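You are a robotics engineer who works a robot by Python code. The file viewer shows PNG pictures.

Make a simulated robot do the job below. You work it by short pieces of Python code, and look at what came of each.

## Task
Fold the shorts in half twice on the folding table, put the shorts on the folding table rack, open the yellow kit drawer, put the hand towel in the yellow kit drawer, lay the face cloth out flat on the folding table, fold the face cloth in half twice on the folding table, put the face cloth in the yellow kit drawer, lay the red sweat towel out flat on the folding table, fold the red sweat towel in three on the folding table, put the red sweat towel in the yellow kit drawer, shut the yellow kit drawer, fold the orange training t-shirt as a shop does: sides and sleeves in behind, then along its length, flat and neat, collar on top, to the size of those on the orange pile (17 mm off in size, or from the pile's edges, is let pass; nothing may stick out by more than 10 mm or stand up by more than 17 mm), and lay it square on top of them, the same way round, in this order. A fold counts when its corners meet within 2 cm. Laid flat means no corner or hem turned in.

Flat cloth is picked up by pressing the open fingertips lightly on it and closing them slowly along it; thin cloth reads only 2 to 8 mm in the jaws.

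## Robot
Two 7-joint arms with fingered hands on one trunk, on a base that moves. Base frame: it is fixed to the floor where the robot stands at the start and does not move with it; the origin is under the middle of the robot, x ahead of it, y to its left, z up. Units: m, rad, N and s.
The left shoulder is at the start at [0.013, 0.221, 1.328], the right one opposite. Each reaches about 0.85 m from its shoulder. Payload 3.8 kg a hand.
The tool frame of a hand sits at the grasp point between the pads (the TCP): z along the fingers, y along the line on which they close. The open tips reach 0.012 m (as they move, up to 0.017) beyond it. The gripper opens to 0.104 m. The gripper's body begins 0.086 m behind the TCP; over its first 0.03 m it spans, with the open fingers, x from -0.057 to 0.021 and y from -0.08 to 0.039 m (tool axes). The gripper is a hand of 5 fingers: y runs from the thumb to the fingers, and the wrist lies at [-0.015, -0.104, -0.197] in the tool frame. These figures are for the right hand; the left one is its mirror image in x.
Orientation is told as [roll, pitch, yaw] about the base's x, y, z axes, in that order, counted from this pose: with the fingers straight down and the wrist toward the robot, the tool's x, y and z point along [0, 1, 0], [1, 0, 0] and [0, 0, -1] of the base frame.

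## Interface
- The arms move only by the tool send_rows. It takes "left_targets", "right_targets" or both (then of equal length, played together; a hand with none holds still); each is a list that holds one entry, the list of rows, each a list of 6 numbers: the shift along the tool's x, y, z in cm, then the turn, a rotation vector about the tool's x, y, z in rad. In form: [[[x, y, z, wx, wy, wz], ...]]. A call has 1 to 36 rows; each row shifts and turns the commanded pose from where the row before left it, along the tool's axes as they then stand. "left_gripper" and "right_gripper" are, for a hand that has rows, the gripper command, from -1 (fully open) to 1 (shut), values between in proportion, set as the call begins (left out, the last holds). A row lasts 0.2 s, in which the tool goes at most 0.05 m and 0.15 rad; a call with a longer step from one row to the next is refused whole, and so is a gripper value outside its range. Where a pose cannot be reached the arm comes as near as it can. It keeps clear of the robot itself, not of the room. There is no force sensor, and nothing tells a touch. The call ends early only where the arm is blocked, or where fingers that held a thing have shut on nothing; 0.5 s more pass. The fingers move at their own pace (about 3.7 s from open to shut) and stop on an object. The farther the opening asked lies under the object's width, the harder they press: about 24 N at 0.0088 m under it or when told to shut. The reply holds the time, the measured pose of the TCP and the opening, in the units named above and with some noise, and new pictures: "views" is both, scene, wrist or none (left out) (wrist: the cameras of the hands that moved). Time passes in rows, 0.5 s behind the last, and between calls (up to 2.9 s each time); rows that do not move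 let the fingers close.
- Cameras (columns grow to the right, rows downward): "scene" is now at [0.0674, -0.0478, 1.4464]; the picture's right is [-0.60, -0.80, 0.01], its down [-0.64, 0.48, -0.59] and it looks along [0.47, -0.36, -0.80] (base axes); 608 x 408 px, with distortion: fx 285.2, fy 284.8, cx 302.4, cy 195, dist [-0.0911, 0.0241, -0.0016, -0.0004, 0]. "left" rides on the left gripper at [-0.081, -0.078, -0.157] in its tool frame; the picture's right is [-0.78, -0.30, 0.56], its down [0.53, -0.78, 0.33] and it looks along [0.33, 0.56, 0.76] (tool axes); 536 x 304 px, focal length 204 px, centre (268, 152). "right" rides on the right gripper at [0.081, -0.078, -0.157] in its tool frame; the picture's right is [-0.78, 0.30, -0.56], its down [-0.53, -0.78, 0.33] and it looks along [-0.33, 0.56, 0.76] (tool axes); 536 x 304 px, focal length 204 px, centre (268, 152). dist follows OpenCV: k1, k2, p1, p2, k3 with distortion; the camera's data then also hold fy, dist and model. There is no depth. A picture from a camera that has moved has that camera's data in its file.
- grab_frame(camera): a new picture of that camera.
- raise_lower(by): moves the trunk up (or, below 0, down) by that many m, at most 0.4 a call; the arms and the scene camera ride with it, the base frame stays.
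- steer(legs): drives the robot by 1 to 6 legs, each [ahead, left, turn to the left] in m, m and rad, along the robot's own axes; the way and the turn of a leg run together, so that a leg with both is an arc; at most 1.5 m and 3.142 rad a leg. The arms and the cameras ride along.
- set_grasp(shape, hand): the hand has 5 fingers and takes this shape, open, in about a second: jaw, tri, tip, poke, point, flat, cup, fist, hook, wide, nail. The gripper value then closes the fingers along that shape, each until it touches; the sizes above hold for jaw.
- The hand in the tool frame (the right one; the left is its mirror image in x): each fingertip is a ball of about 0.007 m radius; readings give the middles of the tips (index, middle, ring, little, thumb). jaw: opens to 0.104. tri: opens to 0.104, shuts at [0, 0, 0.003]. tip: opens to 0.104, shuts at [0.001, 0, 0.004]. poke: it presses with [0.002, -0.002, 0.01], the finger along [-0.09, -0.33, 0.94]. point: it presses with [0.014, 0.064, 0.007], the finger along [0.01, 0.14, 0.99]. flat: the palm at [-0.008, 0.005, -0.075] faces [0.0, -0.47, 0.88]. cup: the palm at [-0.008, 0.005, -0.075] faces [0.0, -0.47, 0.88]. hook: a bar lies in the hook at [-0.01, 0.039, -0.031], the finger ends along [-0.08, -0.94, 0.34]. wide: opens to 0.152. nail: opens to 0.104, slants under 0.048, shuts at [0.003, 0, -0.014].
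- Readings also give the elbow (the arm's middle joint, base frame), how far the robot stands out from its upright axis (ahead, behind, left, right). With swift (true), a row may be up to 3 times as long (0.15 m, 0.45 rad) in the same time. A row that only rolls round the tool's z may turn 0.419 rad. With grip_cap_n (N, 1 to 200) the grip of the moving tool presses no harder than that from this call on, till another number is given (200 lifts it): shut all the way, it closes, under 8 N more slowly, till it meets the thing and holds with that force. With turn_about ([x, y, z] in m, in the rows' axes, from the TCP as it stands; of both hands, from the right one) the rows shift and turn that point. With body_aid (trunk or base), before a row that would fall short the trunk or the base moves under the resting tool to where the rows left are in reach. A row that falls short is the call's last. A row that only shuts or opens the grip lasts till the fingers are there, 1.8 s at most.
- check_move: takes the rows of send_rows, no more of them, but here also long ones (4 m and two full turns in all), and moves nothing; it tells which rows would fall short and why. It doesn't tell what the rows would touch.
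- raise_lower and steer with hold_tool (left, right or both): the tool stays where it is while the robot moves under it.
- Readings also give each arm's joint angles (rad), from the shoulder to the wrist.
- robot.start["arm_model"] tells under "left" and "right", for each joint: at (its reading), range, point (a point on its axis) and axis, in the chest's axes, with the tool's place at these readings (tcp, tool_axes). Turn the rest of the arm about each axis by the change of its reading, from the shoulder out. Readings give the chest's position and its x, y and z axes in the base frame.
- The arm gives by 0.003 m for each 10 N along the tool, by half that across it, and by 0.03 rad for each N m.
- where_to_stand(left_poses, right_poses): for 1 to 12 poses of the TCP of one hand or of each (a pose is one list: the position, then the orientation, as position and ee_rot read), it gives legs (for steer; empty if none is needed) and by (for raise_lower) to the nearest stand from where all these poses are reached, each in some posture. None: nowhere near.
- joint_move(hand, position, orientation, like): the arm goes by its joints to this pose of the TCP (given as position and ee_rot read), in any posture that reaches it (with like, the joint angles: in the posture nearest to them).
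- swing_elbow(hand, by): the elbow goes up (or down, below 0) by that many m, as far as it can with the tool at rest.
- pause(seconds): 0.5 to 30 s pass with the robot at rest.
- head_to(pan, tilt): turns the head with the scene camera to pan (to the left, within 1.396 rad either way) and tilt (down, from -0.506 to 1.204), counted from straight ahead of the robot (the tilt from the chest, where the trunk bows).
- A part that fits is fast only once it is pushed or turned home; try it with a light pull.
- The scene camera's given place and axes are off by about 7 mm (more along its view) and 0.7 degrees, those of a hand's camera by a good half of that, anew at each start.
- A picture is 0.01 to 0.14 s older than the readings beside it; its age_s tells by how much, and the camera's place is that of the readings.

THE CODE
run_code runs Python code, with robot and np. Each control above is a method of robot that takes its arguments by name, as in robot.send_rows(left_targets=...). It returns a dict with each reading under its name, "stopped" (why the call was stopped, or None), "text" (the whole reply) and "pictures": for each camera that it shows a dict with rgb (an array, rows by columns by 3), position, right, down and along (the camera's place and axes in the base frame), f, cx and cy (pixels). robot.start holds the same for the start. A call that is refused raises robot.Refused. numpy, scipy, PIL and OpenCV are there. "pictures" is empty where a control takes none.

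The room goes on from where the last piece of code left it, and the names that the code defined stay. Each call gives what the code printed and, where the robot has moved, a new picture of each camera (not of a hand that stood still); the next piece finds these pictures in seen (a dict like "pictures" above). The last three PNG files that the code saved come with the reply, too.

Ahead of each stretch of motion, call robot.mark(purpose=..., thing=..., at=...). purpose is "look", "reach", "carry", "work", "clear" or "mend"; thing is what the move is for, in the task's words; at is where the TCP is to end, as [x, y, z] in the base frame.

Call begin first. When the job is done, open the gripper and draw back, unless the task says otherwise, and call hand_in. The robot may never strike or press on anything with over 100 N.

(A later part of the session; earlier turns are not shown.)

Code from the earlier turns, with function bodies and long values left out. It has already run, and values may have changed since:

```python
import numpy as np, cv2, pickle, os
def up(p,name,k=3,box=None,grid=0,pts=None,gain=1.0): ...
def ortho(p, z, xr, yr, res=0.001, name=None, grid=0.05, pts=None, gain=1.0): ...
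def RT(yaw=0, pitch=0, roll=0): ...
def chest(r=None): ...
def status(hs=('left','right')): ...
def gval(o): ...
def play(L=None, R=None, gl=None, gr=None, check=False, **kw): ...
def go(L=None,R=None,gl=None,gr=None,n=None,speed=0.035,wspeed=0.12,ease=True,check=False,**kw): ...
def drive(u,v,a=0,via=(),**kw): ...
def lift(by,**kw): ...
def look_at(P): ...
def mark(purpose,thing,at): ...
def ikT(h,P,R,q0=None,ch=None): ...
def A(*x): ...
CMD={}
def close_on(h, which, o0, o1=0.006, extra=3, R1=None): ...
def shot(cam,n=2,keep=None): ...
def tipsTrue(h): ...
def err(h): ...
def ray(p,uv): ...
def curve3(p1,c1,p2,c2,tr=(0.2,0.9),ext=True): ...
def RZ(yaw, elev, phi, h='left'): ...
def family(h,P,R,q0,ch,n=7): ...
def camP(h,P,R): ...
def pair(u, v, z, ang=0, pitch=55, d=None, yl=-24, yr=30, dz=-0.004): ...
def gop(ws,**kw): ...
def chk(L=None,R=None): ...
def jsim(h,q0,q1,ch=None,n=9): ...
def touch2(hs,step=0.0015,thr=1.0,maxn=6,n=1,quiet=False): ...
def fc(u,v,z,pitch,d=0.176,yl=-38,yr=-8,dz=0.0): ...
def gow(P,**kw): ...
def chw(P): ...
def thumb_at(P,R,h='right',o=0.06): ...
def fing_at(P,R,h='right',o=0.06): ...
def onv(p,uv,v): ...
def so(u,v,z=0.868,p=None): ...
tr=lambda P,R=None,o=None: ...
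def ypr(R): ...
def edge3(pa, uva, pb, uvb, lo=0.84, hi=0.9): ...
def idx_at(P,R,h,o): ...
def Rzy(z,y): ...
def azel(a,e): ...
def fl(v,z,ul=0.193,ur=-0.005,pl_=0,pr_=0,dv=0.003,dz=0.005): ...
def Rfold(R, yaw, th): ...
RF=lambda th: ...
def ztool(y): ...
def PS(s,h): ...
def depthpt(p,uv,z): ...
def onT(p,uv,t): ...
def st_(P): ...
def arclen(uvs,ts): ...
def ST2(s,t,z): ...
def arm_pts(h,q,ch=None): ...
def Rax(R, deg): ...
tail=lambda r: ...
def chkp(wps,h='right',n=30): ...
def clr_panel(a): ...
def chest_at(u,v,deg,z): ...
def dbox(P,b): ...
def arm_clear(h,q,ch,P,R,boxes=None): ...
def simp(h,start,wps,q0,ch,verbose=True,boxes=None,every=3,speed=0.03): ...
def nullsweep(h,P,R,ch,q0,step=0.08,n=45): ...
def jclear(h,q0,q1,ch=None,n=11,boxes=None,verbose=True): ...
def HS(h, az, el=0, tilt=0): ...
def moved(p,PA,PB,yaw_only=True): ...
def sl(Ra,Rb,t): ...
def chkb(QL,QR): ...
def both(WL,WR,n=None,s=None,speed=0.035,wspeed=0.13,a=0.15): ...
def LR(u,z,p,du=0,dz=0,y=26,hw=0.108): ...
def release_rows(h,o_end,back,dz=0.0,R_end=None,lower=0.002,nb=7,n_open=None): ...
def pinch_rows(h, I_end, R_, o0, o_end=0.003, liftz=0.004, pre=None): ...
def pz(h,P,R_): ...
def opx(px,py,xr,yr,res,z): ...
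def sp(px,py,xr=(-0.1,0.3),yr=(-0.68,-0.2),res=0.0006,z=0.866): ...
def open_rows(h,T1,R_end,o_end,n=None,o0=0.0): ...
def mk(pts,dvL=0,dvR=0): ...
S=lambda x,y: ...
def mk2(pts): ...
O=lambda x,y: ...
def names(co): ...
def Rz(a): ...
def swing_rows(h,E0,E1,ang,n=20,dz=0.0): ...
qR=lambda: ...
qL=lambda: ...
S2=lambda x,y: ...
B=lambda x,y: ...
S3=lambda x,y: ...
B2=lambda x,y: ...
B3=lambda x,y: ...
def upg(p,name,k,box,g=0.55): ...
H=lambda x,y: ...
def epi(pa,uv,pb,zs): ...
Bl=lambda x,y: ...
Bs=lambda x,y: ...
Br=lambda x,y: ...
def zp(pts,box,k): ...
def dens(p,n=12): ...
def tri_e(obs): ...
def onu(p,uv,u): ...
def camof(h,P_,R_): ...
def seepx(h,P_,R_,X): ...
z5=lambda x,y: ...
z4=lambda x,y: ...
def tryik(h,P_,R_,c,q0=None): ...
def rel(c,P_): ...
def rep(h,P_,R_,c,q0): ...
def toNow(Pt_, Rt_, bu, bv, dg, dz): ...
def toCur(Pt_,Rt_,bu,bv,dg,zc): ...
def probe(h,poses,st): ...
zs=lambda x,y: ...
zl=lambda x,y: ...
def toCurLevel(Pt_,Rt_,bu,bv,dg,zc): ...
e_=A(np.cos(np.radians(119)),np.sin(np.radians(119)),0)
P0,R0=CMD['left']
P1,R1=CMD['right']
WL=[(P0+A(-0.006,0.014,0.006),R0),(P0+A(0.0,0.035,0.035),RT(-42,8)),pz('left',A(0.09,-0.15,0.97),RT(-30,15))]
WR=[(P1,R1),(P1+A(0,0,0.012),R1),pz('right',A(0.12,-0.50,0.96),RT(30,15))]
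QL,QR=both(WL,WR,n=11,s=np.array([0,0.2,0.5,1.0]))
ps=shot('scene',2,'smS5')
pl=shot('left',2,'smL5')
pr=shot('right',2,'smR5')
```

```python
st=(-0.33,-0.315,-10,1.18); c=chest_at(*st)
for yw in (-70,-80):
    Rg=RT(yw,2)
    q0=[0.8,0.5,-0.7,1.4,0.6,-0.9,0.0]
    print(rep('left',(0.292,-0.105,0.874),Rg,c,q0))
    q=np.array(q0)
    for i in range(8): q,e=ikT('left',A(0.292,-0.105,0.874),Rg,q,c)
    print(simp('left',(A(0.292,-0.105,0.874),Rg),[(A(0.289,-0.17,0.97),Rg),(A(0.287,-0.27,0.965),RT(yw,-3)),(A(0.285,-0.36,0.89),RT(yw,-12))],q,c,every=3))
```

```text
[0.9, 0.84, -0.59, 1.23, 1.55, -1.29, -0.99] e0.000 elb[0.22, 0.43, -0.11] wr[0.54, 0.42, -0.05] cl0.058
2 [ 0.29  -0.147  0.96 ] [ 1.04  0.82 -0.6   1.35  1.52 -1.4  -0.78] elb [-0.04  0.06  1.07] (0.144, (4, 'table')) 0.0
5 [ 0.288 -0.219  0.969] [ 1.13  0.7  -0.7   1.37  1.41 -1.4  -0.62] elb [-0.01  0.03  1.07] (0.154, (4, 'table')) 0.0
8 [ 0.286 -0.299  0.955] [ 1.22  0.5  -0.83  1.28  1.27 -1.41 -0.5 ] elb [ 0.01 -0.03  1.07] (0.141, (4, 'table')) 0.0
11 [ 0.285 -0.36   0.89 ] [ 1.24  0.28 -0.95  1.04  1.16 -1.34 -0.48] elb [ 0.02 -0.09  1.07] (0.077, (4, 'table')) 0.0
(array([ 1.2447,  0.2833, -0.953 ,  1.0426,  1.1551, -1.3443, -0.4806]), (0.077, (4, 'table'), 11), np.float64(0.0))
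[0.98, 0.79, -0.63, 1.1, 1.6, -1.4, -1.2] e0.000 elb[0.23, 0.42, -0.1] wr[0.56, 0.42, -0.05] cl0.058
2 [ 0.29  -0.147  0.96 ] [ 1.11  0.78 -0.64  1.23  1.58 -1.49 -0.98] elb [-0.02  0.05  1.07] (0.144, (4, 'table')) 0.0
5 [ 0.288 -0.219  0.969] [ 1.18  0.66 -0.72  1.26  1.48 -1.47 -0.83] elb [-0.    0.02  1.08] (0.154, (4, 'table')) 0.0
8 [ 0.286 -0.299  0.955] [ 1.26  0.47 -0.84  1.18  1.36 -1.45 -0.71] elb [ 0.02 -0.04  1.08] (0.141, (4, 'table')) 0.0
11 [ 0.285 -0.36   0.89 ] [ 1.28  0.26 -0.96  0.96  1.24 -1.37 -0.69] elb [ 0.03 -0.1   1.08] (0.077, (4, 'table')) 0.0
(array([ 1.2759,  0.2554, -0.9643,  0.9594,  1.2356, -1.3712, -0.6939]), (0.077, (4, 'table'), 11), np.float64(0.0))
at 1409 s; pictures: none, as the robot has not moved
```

```python
Rg=RT(-75,2)
WL=[pz('left',*toCurLevel(A(0.285,-0.105,0.925),Rg,*st))]
print(WL[0][0]); print(simp('left',CMD['left'],WL,qL(),chest(),every=2))
if chkp(WL,'left'):
    mark('reach','orange training t-shirt (left sleeve)',A(0.29,-0.105,0.92))
    r=go(L=WL,gl=gval(0.03))
    drive(*st[:3]); lift(-0.03); look_at(A(0.19,-0.27,0.86))
status()
ps=shot('scene',2,'sbS0'); pl=shot('left',2,'sbL0')
ortho(pl,0.864,(0.19,0.41),(-0.27,-0.03),0.00025,'a.png',0.025); ortho(ps,0.864,(0.19,0.41),(-0.27,-0.03),0.00025,'b.png',0.025)
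```

```text
[ 0.2309 -0.0192  0.9552]
1 [ 0.13  -0.113  0.967] [ 0.2   1.01 -0.1   2.13  1.21 -1.05 -0.16] elb [-0.25  0.13  1.05] (0.146, (4, 'table')) 0.0001
3 [ 0.171 -0.075  0.962] [ 0.47  0.96 -0.25  1.82  1.42 -1.19 -0.52] elb [-0.21  0.12  1.06] (0.144, (4, 'table')) 0.0
5 [ 0.211 -0.038  0.958] [ 0.75  0.85 -0.38  1.46  1.48 -1.39 -0.85] elb [-0.15  0.1   1.07] (0.141, (4, 'table')) 0.0
6 [ 0.231 -0.019  0.955] [ 0.9   0.78 -0.44  1.23  1.48 -1.49 -1.01] elb [-0.12  0.08  1.08] (0.14, (4, 'table')) 0.0001
(array([ 0.902 ,  0.7838, -0.4414,  1.2341,  1.4774, -1.4918, -1.0148]), (0.14, (4, 'table'), 6), np.float64(0.0001))
5 every row is in reach
t 1414.8 base [-0.3263 -0.3204 -0.1835] chest [-0.3254 -0.3161  1.1783] trunk [-0.251, 0.206] out [0.63, 0.36, 0.48, 0.55]
  left [ 0.2845 -0.1043  0.9231] err [ 0.5913 -0.1018 -1.3   ] mm [ 0.001  0.002 -0.001] open 0.0296 q [0.843, 0.705, -0.251, 1.288, 1.346, -1.587, -1.014] elb [-0.0443  0.0443  1.024 ]
  right [ 0.0872 -0.5572  0.9261] err [ 0.5097  0.0137 -1.    ] mm [-0.001  0.002  0.   ] open 0.0024 q [0.232, 1.049, -0.305, 2.335, 0.799, -0.942, 0.347] elb [-0.3248 -0.7941  1.0261]
at 1415 s; pictures: scene, right, left, a.png, b.png
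```

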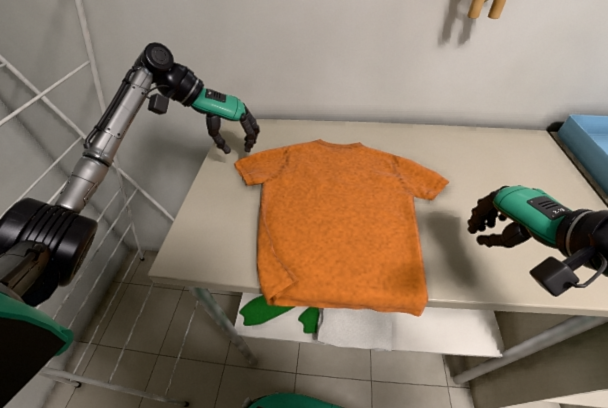

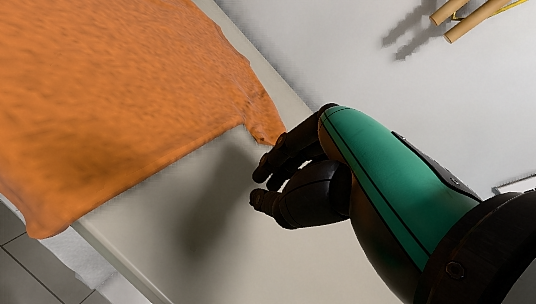

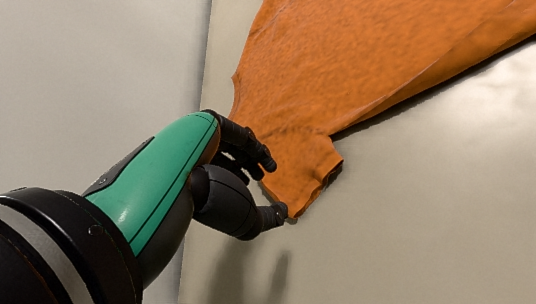

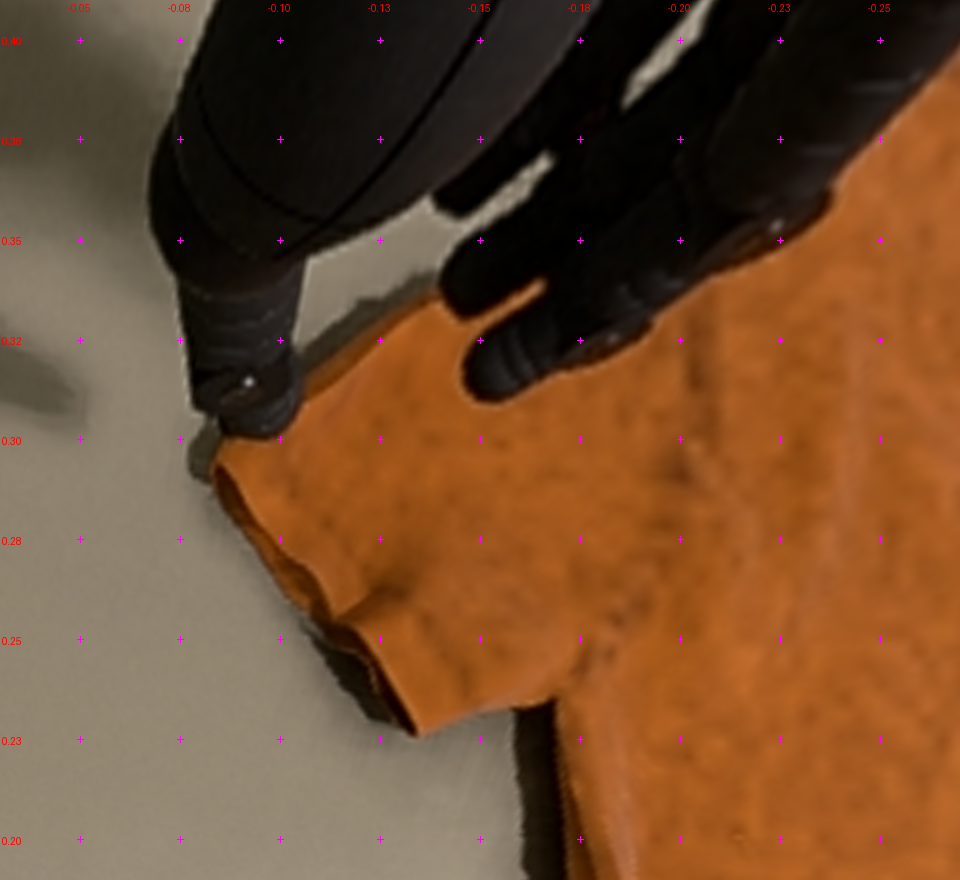

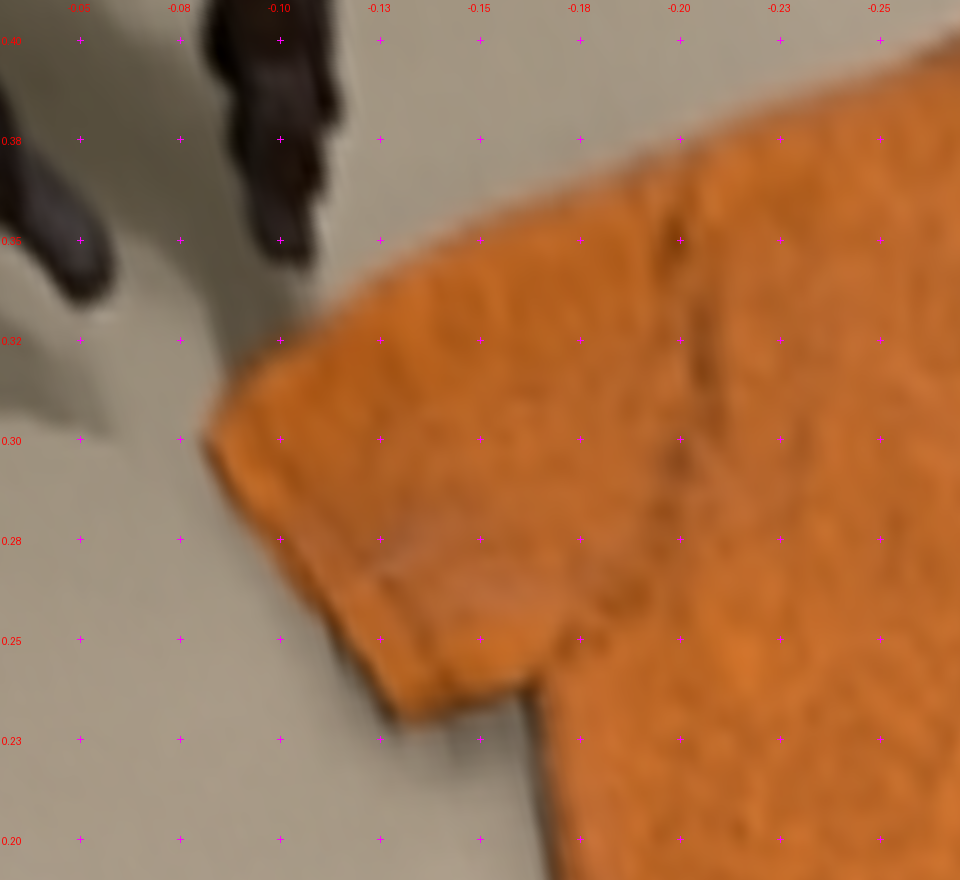

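```python
Rg=RT(-68,2)
mark('reach','orange training t-shirt (left sleeve)',A(0.2925,-0.118,0.875))
r=go(L=[pz('left',A(0.2925,-0.118,0.8785),Rg)],n=7)
print(err('left'))
print(touch2(['left'],step=0.0015,thr=1.0,maxn=6))
print(np.round(tipsTrue('left'),4))
pl=shot('left',2,'sbL1'); upg(pl,'a.png',6,(200,110,380,260),0.6)
```

```text
[ 0.3 -0.2 -0.8]
[('l', np.float64(0.8787), np.float64(-0.7))]
[('l', np.float64(0.8772), np.float64(-1.2))]
[('l', np.float64(0.8757), np.float64(-0.6))]
[('l', np.float64(0.8742), np.float64(0.2))]
True
[[ 0.2945 -0.1416  0.8695]
 [ 0.3109 -0.1341  0.8695]
 [ 0.3273 -0.1278  0.8735]
 [ 0.3404 -0.1258  0.8854]
 [ 0.284  -0.0972  0.8687]]
at 1418 s; pictures: scene, left, a.png
```

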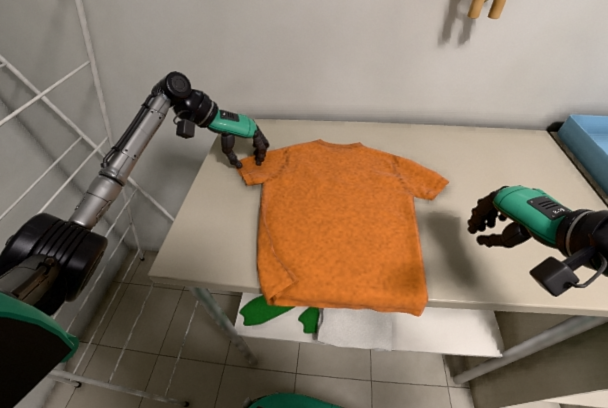

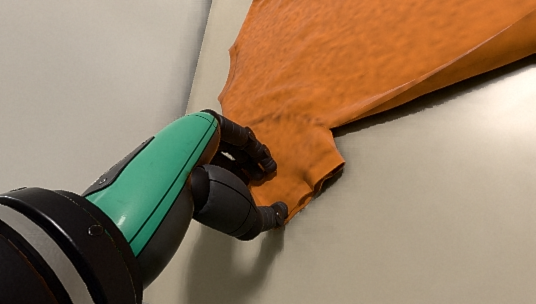

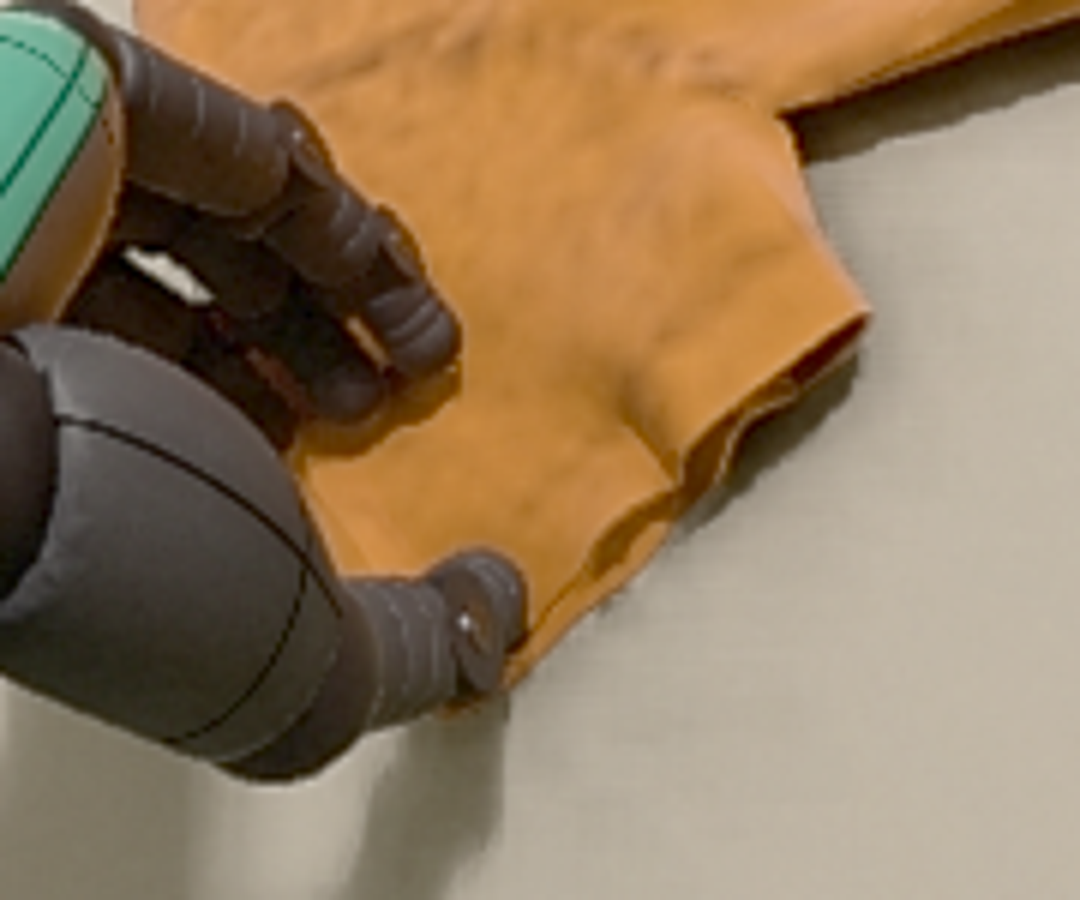

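```python
import inspect
status()
```

```text
t 1418.4 base [-0.3263 -0.3204 -0.1835] chest [-0.3256 -0.3162  1.1784] trunk [-0.251, 0.206] out [0.64, 0.36, 0.46, 0.55]
  left [ 0.2929 -0.1192  0.8744] err [ 0.2915 -0.1744  0.2072] mm [-0.     0.005  0.002] open 0.0296 q [0.763, 0.663, -0.264, 1.285, 1.269, -1.44, -0.941] elb [-0.054   0.0358  1.0051]
  right [ 0.0871 -0.5573  0.926 ] err [ 0.3942 -0.0679 -1.1   ] mm [-0.001  0.002  0.   ] open 0.0024 q [0.232, 1.049, -0.305, 2.335, 0.799, -0.942, 0.347] elb [-0.3248 -0.7941  1.0261]
at 1418 s; pictures: none, as the robot has not moved
```

```python
p=shot('scene',2,'s0'); up(p,'s0.png',2)
pl=shot('left',2,'l0'); up(pl,'l0.png',2)
ortho(p,0.865,(-0.1,0.5),(-0.7,0.05),0.001,'o0.png',0.05)
print(tipsTrue('left'))
import dis
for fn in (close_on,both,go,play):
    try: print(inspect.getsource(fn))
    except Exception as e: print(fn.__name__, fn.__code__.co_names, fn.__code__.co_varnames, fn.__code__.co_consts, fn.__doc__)
```

```text
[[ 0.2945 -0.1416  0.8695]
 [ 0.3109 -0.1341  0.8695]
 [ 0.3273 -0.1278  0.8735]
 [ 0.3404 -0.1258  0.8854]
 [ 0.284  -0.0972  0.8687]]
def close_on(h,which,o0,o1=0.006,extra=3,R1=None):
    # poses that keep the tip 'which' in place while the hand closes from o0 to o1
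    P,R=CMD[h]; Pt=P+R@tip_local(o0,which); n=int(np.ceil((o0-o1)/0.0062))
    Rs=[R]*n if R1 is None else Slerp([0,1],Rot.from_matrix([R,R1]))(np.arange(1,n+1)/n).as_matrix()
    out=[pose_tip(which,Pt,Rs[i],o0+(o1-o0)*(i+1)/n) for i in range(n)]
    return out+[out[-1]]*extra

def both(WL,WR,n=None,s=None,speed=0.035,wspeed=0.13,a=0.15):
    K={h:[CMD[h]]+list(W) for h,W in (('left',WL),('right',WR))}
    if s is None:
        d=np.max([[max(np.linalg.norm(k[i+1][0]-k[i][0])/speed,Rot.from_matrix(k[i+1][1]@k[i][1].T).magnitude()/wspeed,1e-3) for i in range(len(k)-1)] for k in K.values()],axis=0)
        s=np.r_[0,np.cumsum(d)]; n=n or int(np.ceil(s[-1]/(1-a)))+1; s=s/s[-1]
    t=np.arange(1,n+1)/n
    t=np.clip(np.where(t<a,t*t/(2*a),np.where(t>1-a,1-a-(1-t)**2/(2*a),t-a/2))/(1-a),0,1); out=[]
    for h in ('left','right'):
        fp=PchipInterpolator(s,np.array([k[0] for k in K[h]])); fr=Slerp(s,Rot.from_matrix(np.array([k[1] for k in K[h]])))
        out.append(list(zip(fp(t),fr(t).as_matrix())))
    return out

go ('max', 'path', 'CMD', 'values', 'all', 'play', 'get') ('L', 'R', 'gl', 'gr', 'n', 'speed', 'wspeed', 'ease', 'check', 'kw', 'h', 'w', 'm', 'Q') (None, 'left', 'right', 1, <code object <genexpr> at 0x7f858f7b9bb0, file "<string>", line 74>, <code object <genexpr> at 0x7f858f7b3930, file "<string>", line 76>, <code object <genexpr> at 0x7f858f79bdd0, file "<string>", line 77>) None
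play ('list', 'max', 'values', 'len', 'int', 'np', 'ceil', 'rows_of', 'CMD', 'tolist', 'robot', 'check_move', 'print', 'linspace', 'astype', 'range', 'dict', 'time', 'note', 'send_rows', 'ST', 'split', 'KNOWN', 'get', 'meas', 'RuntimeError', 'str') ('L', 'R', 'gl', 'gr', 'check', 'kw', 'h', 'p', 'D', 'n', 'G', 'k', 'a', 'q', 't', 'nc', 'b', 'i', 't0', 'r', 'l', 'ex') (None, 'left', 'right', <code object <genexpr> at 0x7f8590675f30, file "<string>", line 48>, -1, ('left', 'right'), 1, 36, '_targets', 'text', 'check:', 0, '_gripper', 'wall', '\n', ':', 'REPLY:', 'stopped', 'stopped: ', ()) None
at 1418 s; pictures: s0.png, l0.png, o0.png
```

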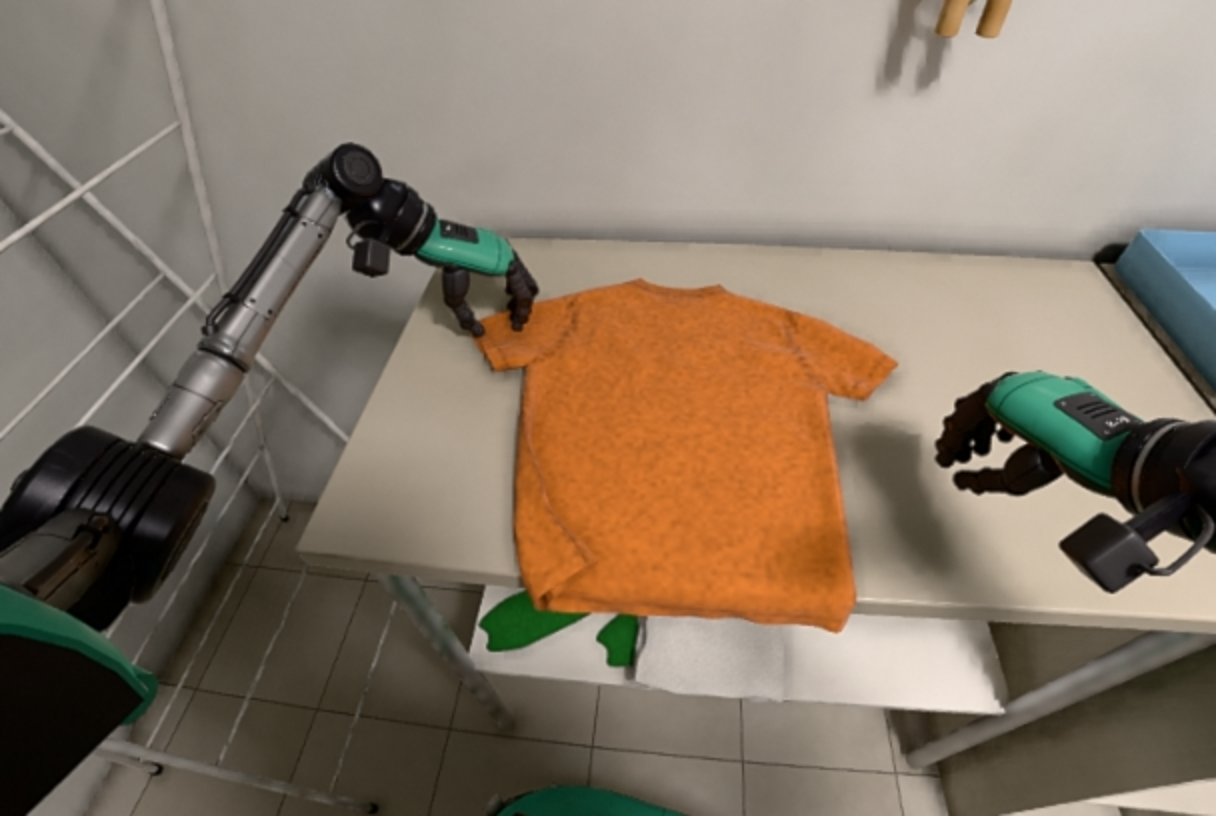

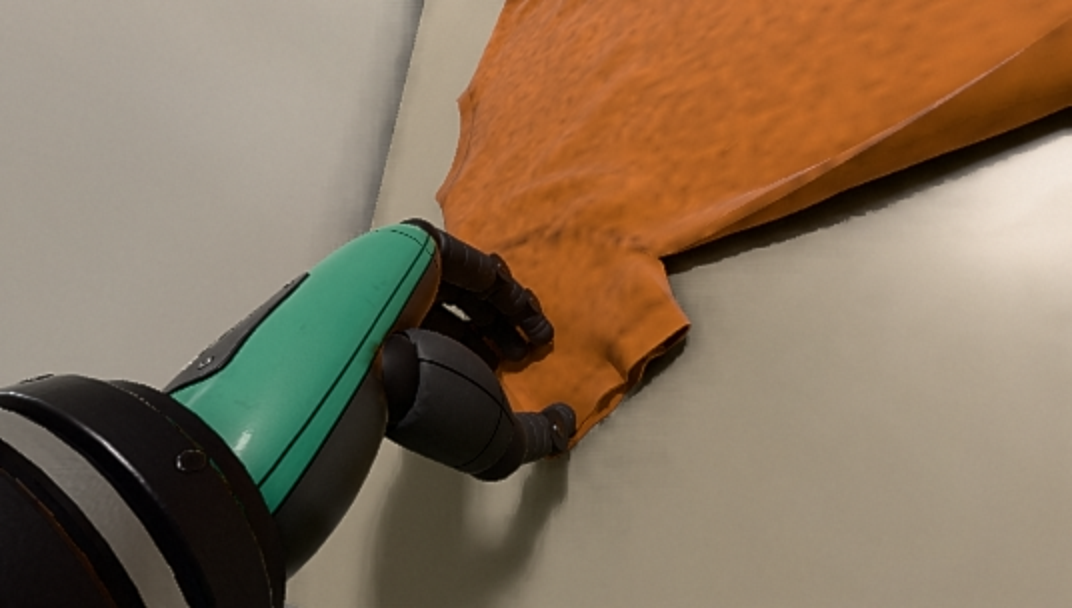

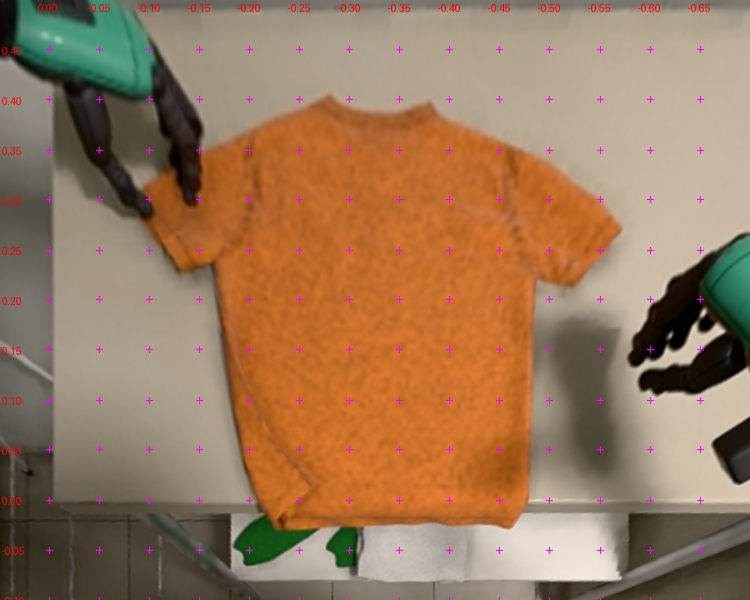

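```python
mark('work','orange t-shirt left sleeve',(0.294,-0.135,0.875))
rows=close_on('left','f',0.0296,0.006,extra=3,R1=RT(-68,4))
print([np.round(r[0],4).tolist() for r in rows])
play(L=rows,gl=1)
status(('left',))
print(tipsTrue('left'))
pl=shot('left',2,'l1'); up(pl,'l1.png',4,box=(200,100,400,260))
p=shot('scene',2,'s1'); up(p,'s1.png',5,box=(200,110,330,210))
```

```text
[[0.2937, -0.1217, 0.8741], [0.2948, -0.1244, 0.8741], [0.2959, -0.1271, 0.8741], [0.297, -0.1298, 0.8742], [0.297, -0.1298, 0.8742], [0.297, -0.1298, 0.8742], [0.297, -0.1298, 0.8742]]
t 1420.2 base [-0.3263 -0.3204 -0.1835] chest [-0.326  -0.3164  1.1784] trunk [-0.251, 0.206] out [0.64, 0.36, 0.46, 0.55]
  left [ 0.297  -0.1305  0.8759] err [-0.0486 -0.6998  1.6862] mm [0.003 0.005 0.001] open 0.0 q [0.766, 0.642, -0.26, 1.274, 1.276, -1.421, -0.948] elb [-0.0519  0.0305  1.0032]
[[ 0.2917 -0.1364  0.8696]
 [ 0.3081 -0.1292  0.8693]
 [ 0.3226 -0.1188  0.8738]
 [ 0.3375 -0.1139  0.8863]
 [ 0.2941 -0.1209  0.8687]]
at 1421 s; pictures: scene, left, l1.png, s1.png
```

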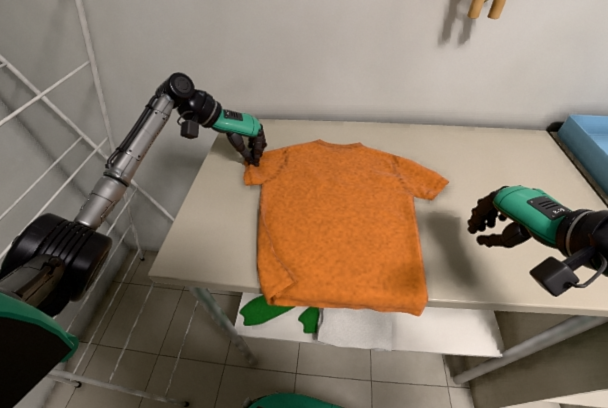

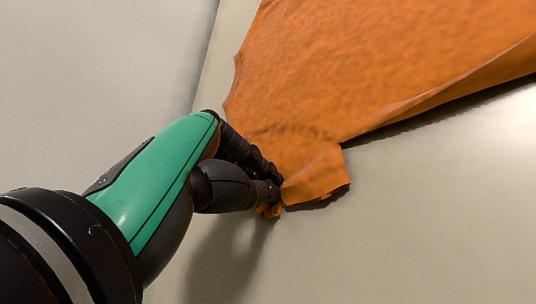

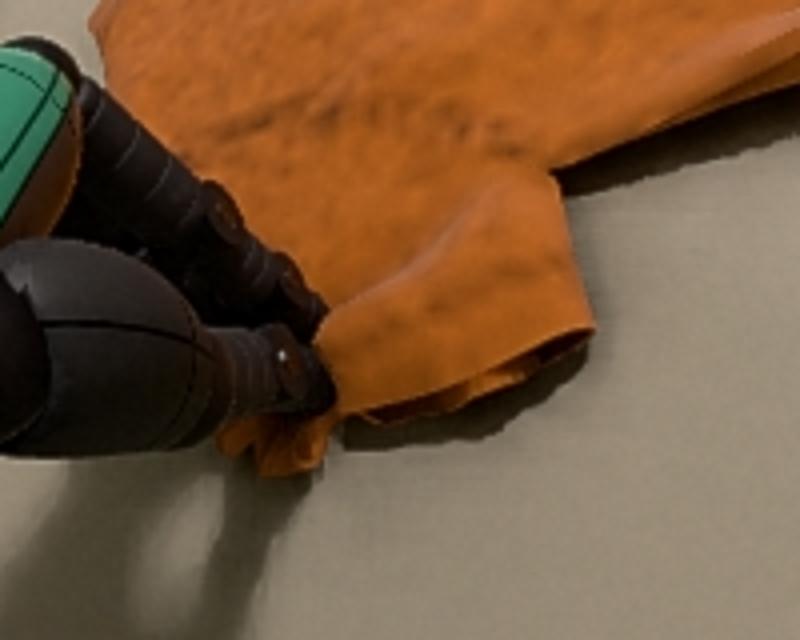

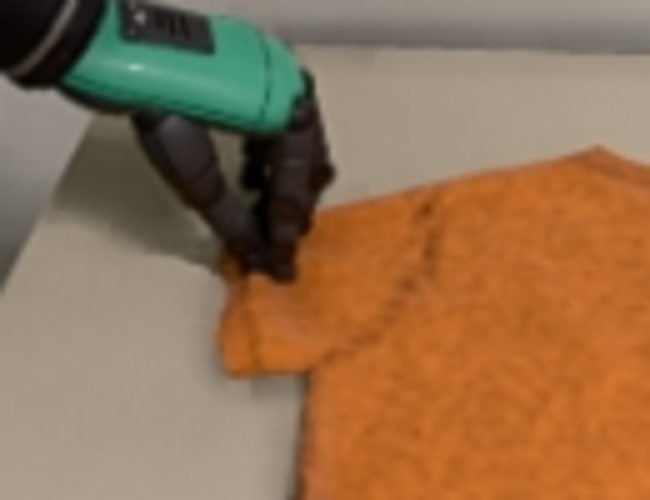

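```python
mark('work','orange t-shirt left side and sleeve',(0.287,-0.29,0.955))
W=[pz('left',(0.294,-0.142,0.915),RT(-68,3)),pz('left',(0.290,-0.185,0.962),RT(-68,0)),pz('left',(0.288,-0.245,0.972),RT(-69,-4)),pz('left',(0.287,-0.295,0.955),RT(-70,-8))]
if chkp(W,'left'):
    go(L=W,n=14)
status(('left',))
pl=shot('left',2,'l2'); up(pl,'l2.png',2)
p=shot('scene',2,'s2'); up(p,'s2.png',3,box=(180,80,480,340))
ortho(p,0.865,(-0.1,0.5),(-0.7,0.05),0.001,'o0.png',0.05)
```

```text
6 every row is in reach
t 1424.1 base [-0.3263 -0.3204 -0.1835] chest [-0.3253 -0.3163  1.1783] trunk [-0.251, 0.206] out [0.67, 0.36, 0.39, 0.55]
  left [ 0.2875 -0.2962  0.9558] err [ 0.2456 -0.2005 -0.9658] mm [-0.005 -0.002  0.001] open 0.0 q [1.108, 0.363, -0.56, 1.272, 1.031, -1.588, -0.55] elb [ 0.0124 -0.0619  1.0439]
at 1425 s; pictures: scene, left, l2.png, s2.png, o0.png
```

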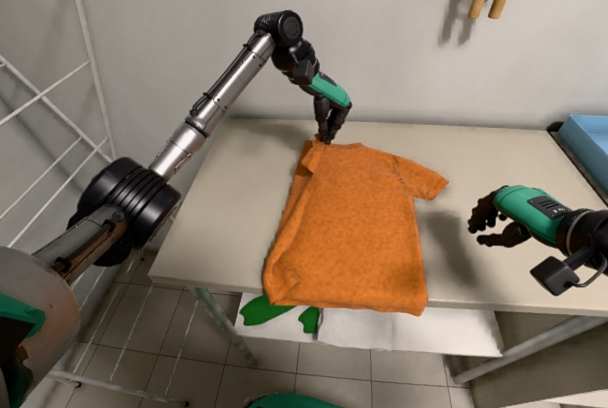

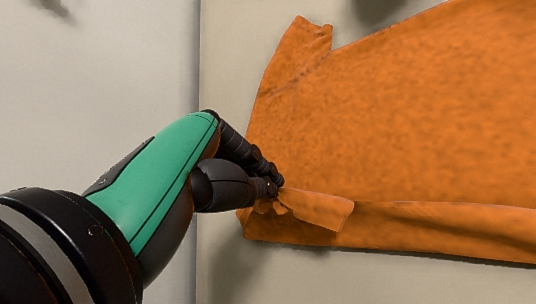

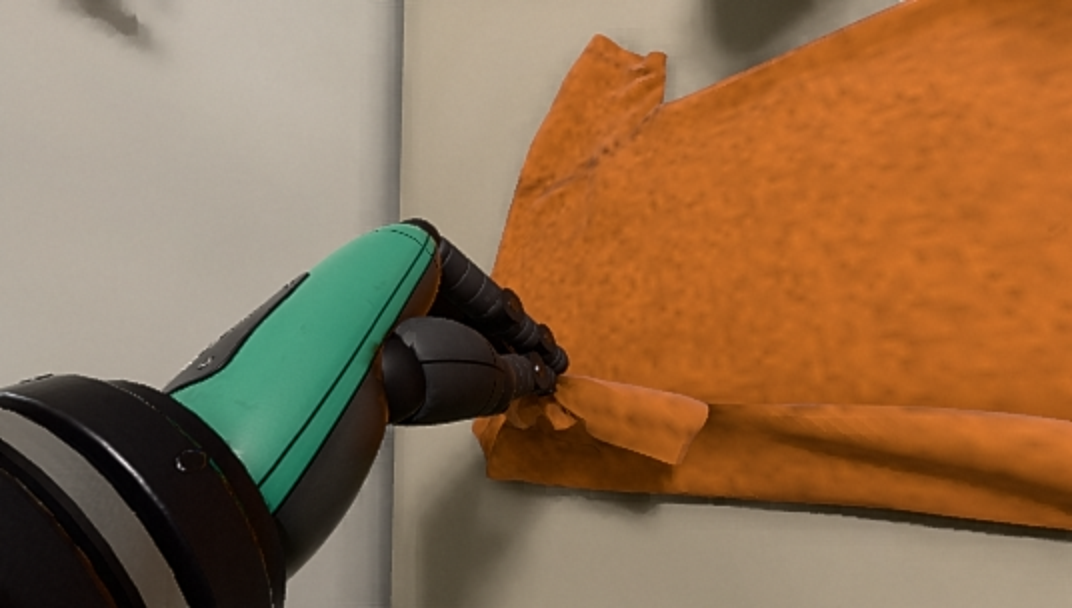

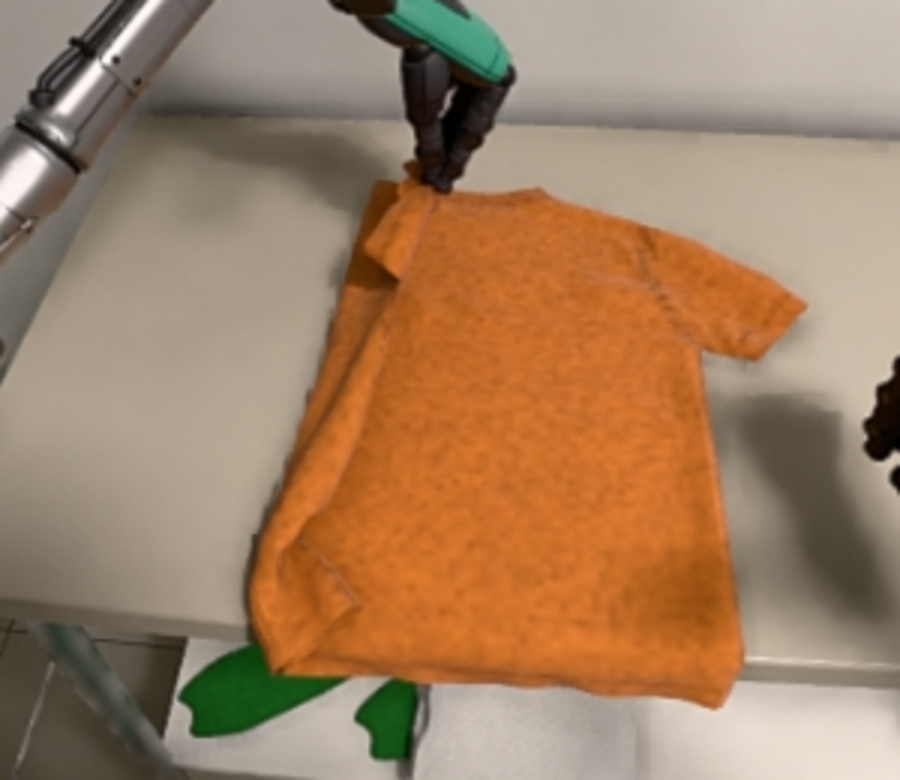

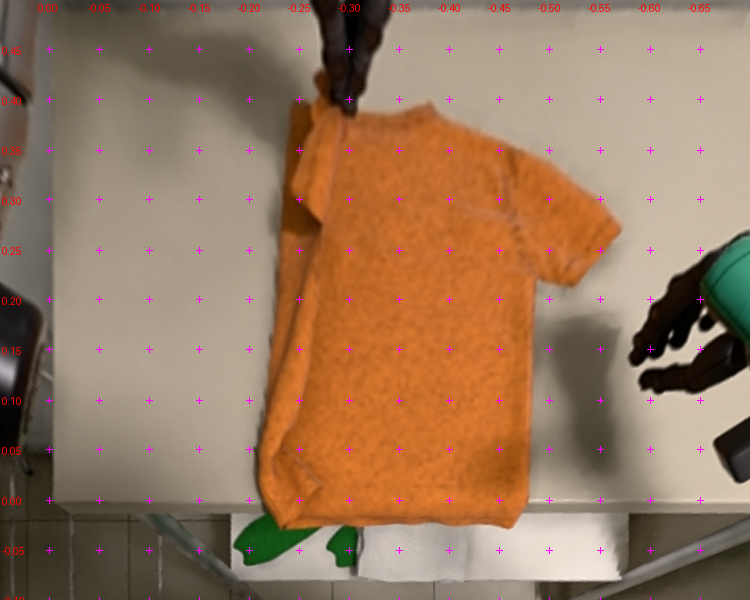

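```python
mark('work','orange t-shirt left side and sleeve',(0.286,-0.352,0.893))
W=[pz('left',(0.2865,-0.332,0.925),RT(-70,-10)),pz('left',(0.286,-0.352,0.895),RT(-70,-12))]
if chkp(W,'left'):
    go(L=W,n=7)
status(('left',))
pl=shot('left',2,'l2'); up(pl,'l2.png',2)
p=shot('scene',2,'s2'); up(p,'s2.png',3,box=(180,80,480,340))
ortho(p,0.867,(-0.1,0.5),(-0.7,0.05),0.001,'o0.png',0.05)
```

```text
3 every row is in reach
t 1426.8 base [-0.3263 -0.3204 -0.1835] chest [-0.3255 -0.3162  1.1784] trunk [-0.251, 0.206] out [0.68, 0.36, 0.34, 0.55]
  left [ 0.2851 -0.3533  0.8948] err [-0.6054 -0.2517 -1.8335] mm [-0.    -0.    -0.001] open 0.0 q [1.119, 0.213, -0.674, 1.093, 0.923, -1.485, -0.539] elb [ 0.0136 -0.1086  1.0389]
at 1427 s; pictures: scene, left, l2.png, s2.png, o0.png
```

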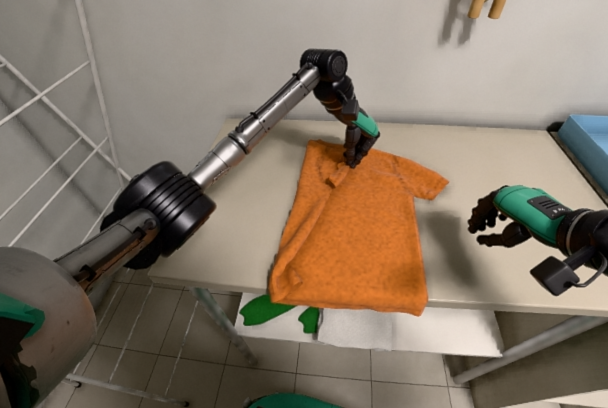

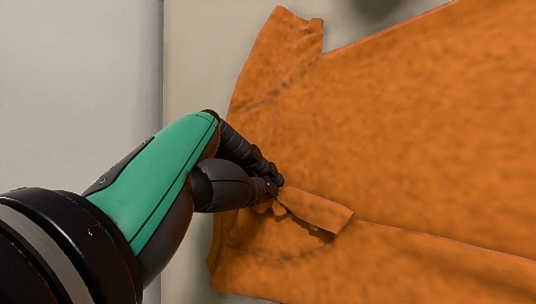

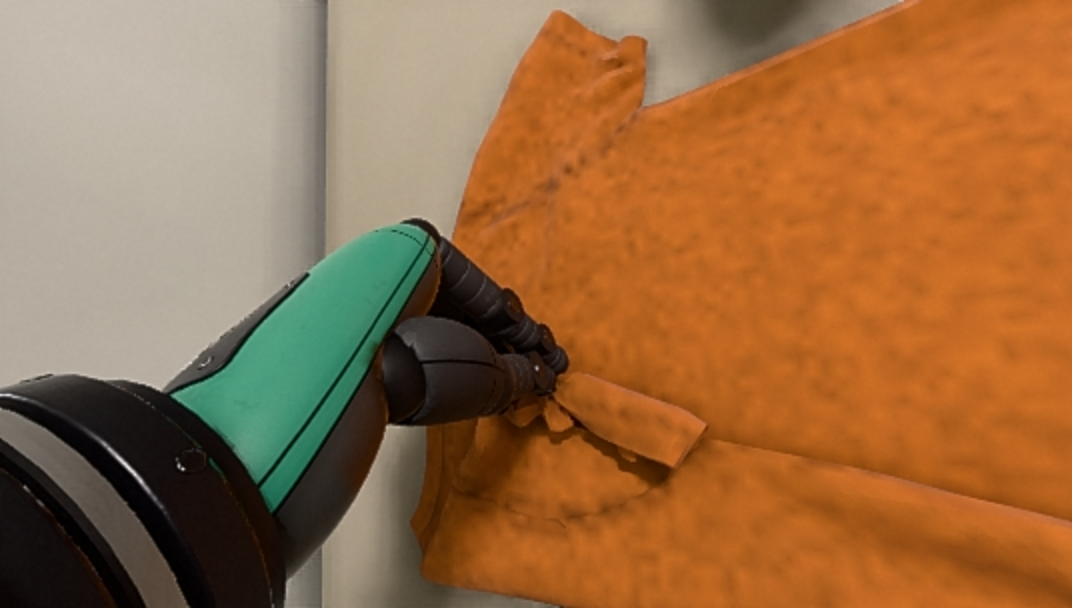

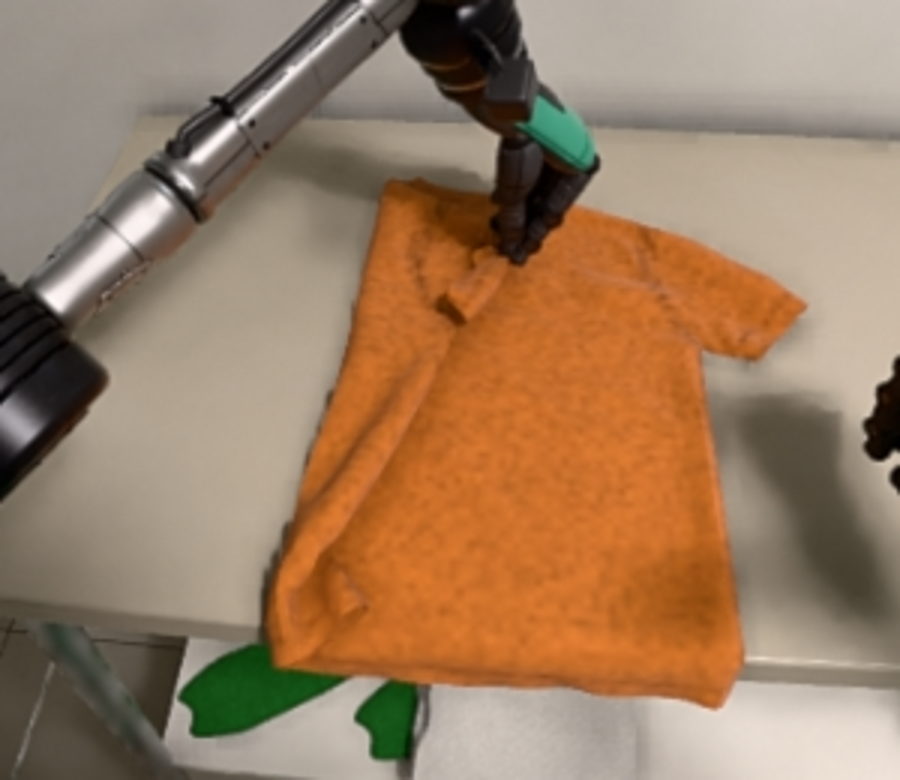

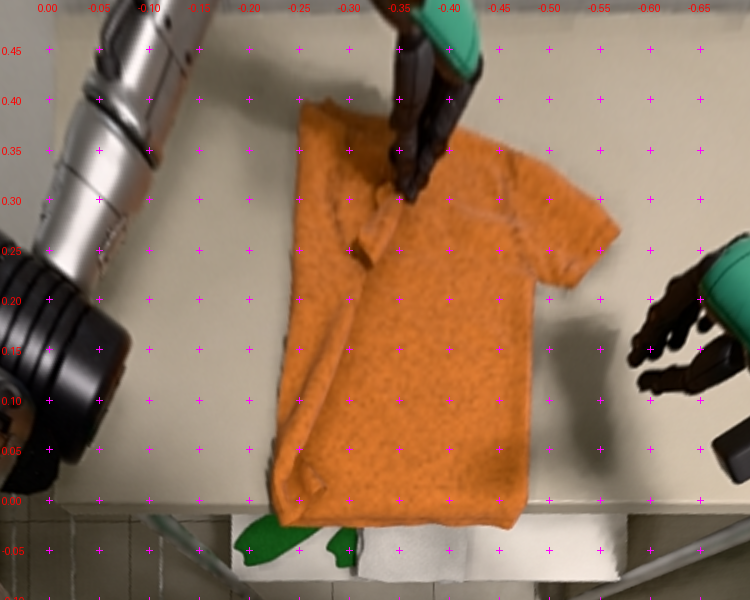

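```python
p=shot('scene',4,'s2'); upg(p,'s2.png',9,(255,225,345,320),0.8)
pr=shot('right',4,'r2'); up(pr,'r2.png',2)
upg(p,'s3.png',9,(295,130,385,210),0.8)
```

```text
at 1427 s; pictures: s2.png, r2.png, s3.png
```

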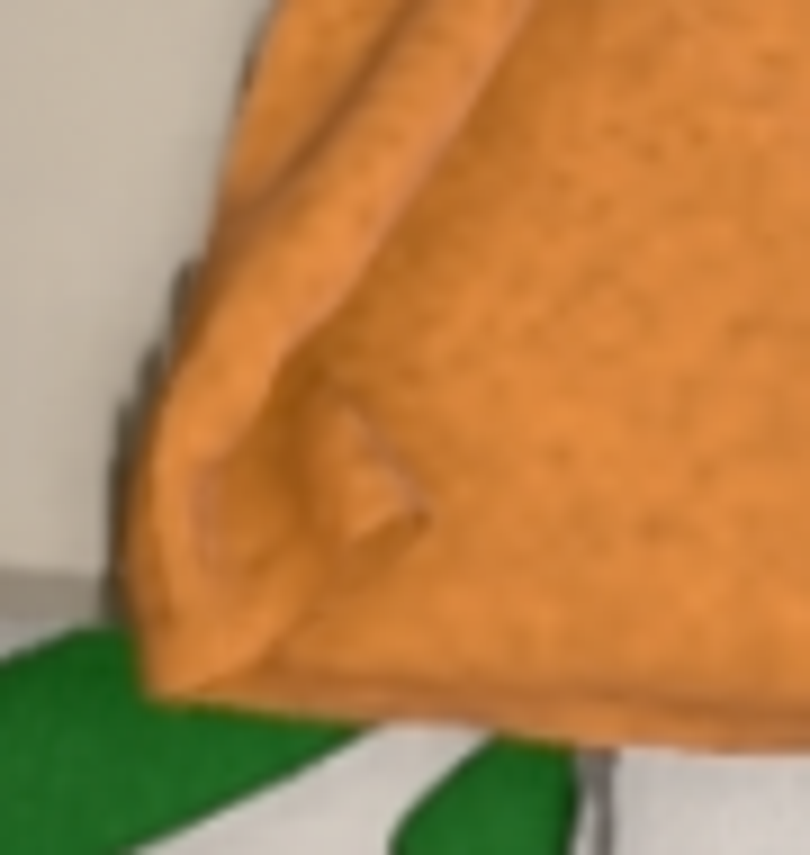

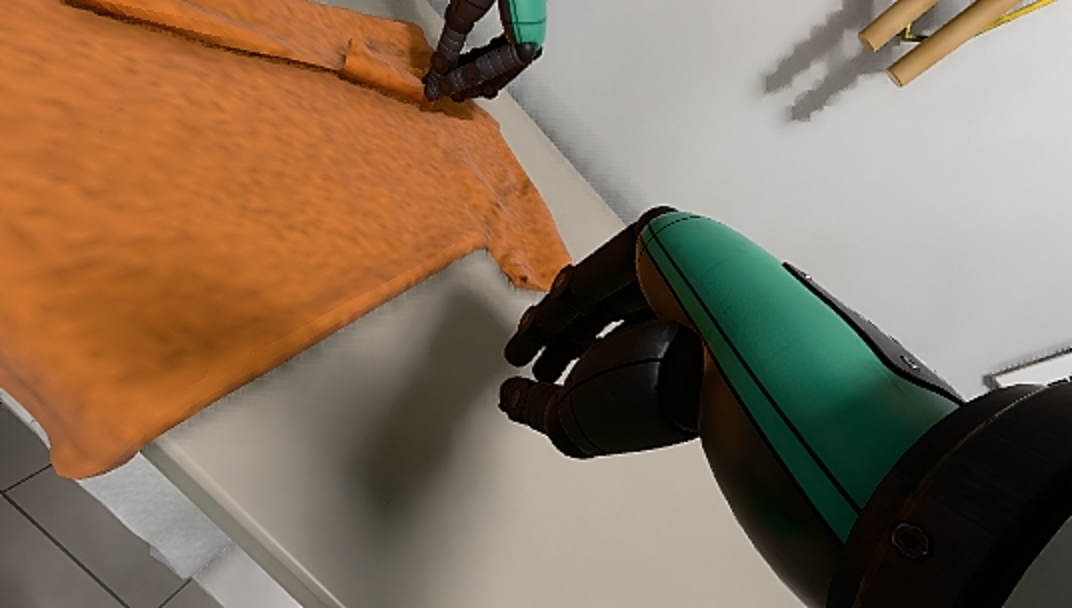

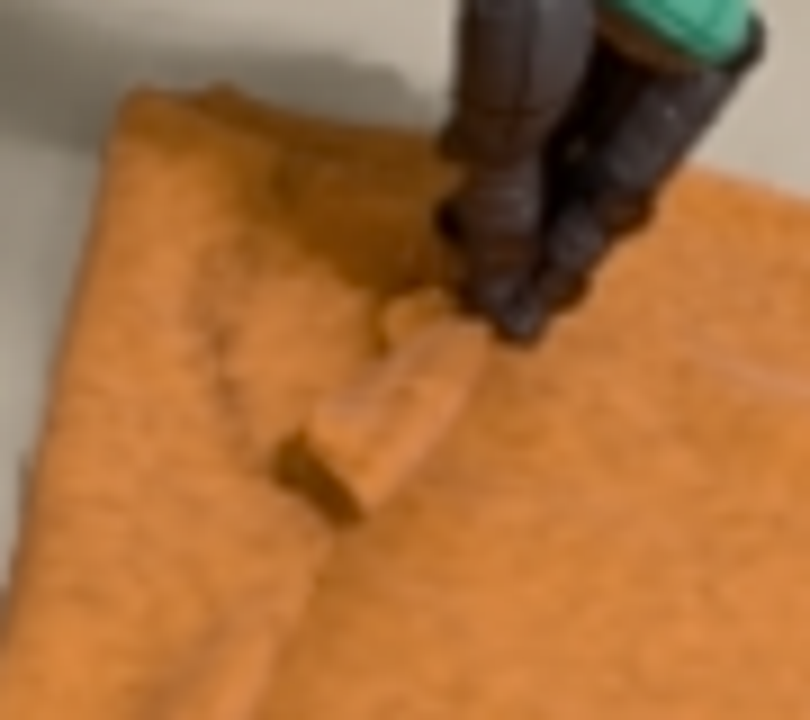

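```python
mark('clear','orange t-shirt left sleeve',(0.29,-0.37,0.888))
rows=open_rows('left',(0,-0.002,-0.006),RT(-70,-2),0.036)
print(len(rows),[np.round(r[0],3).tolist() for r in rows])
play(L=rows,gl=gval(0.036))
status(('left',)); print(tipsTrue('left'))
pl=shot('left',2,'l2'); up(pl,'l2.png',4,box=(180,100,420,280))
p=shot('scene',4,'s2'); upg(p,'s3.png',9,(295,130,385,210),0.8)
pr=shot('right',2,'r2'); up(pr,'r2.png',5,box=(120,0,300,90))
```

```text
8 [[0.287, -0.357, 0.895], [0.289, -0.361, 0.893], [0.291, -0.366, 0.891], [0.293, -0.371, 0.889], [0.294, -0.373, 0.889], [0.295, -0.376, 0.888], [0.295, -0.379, 0.888], [0.295, -0.379, 0.888]]
t 1429.1 base [-0.3263 -0.3204 -0.1835] chest [-0.3254 -0.3161  1.1784] trunk [-0.251, 0.206] out [0.7, 0.36, 0.34, 0.55]
  left [ 0.2951 -0.3784  0.8865] err [-0.2122  0.448  -1.0127] mm [ 0.002  0.003 -0.001] open 0.0378 q [1.052, 0.204, -0.614, 1.107, 0.963, -1.335, -0.592] elb [ 0.0047 -0.1083  1.023 ]
[[ 0.2981 -0.4033  0.8789]
 [ 0.3139 -0.3969  0.8794]
 [ 0.3304 -0.3925  0.8836]
 [ 0.3451 -0.3881  0.8959]
 [ 0.2867 -0.3529  0.8827]]
at 1429 s; pictures: scene, left, l2.png, s3.png, r2.png
```

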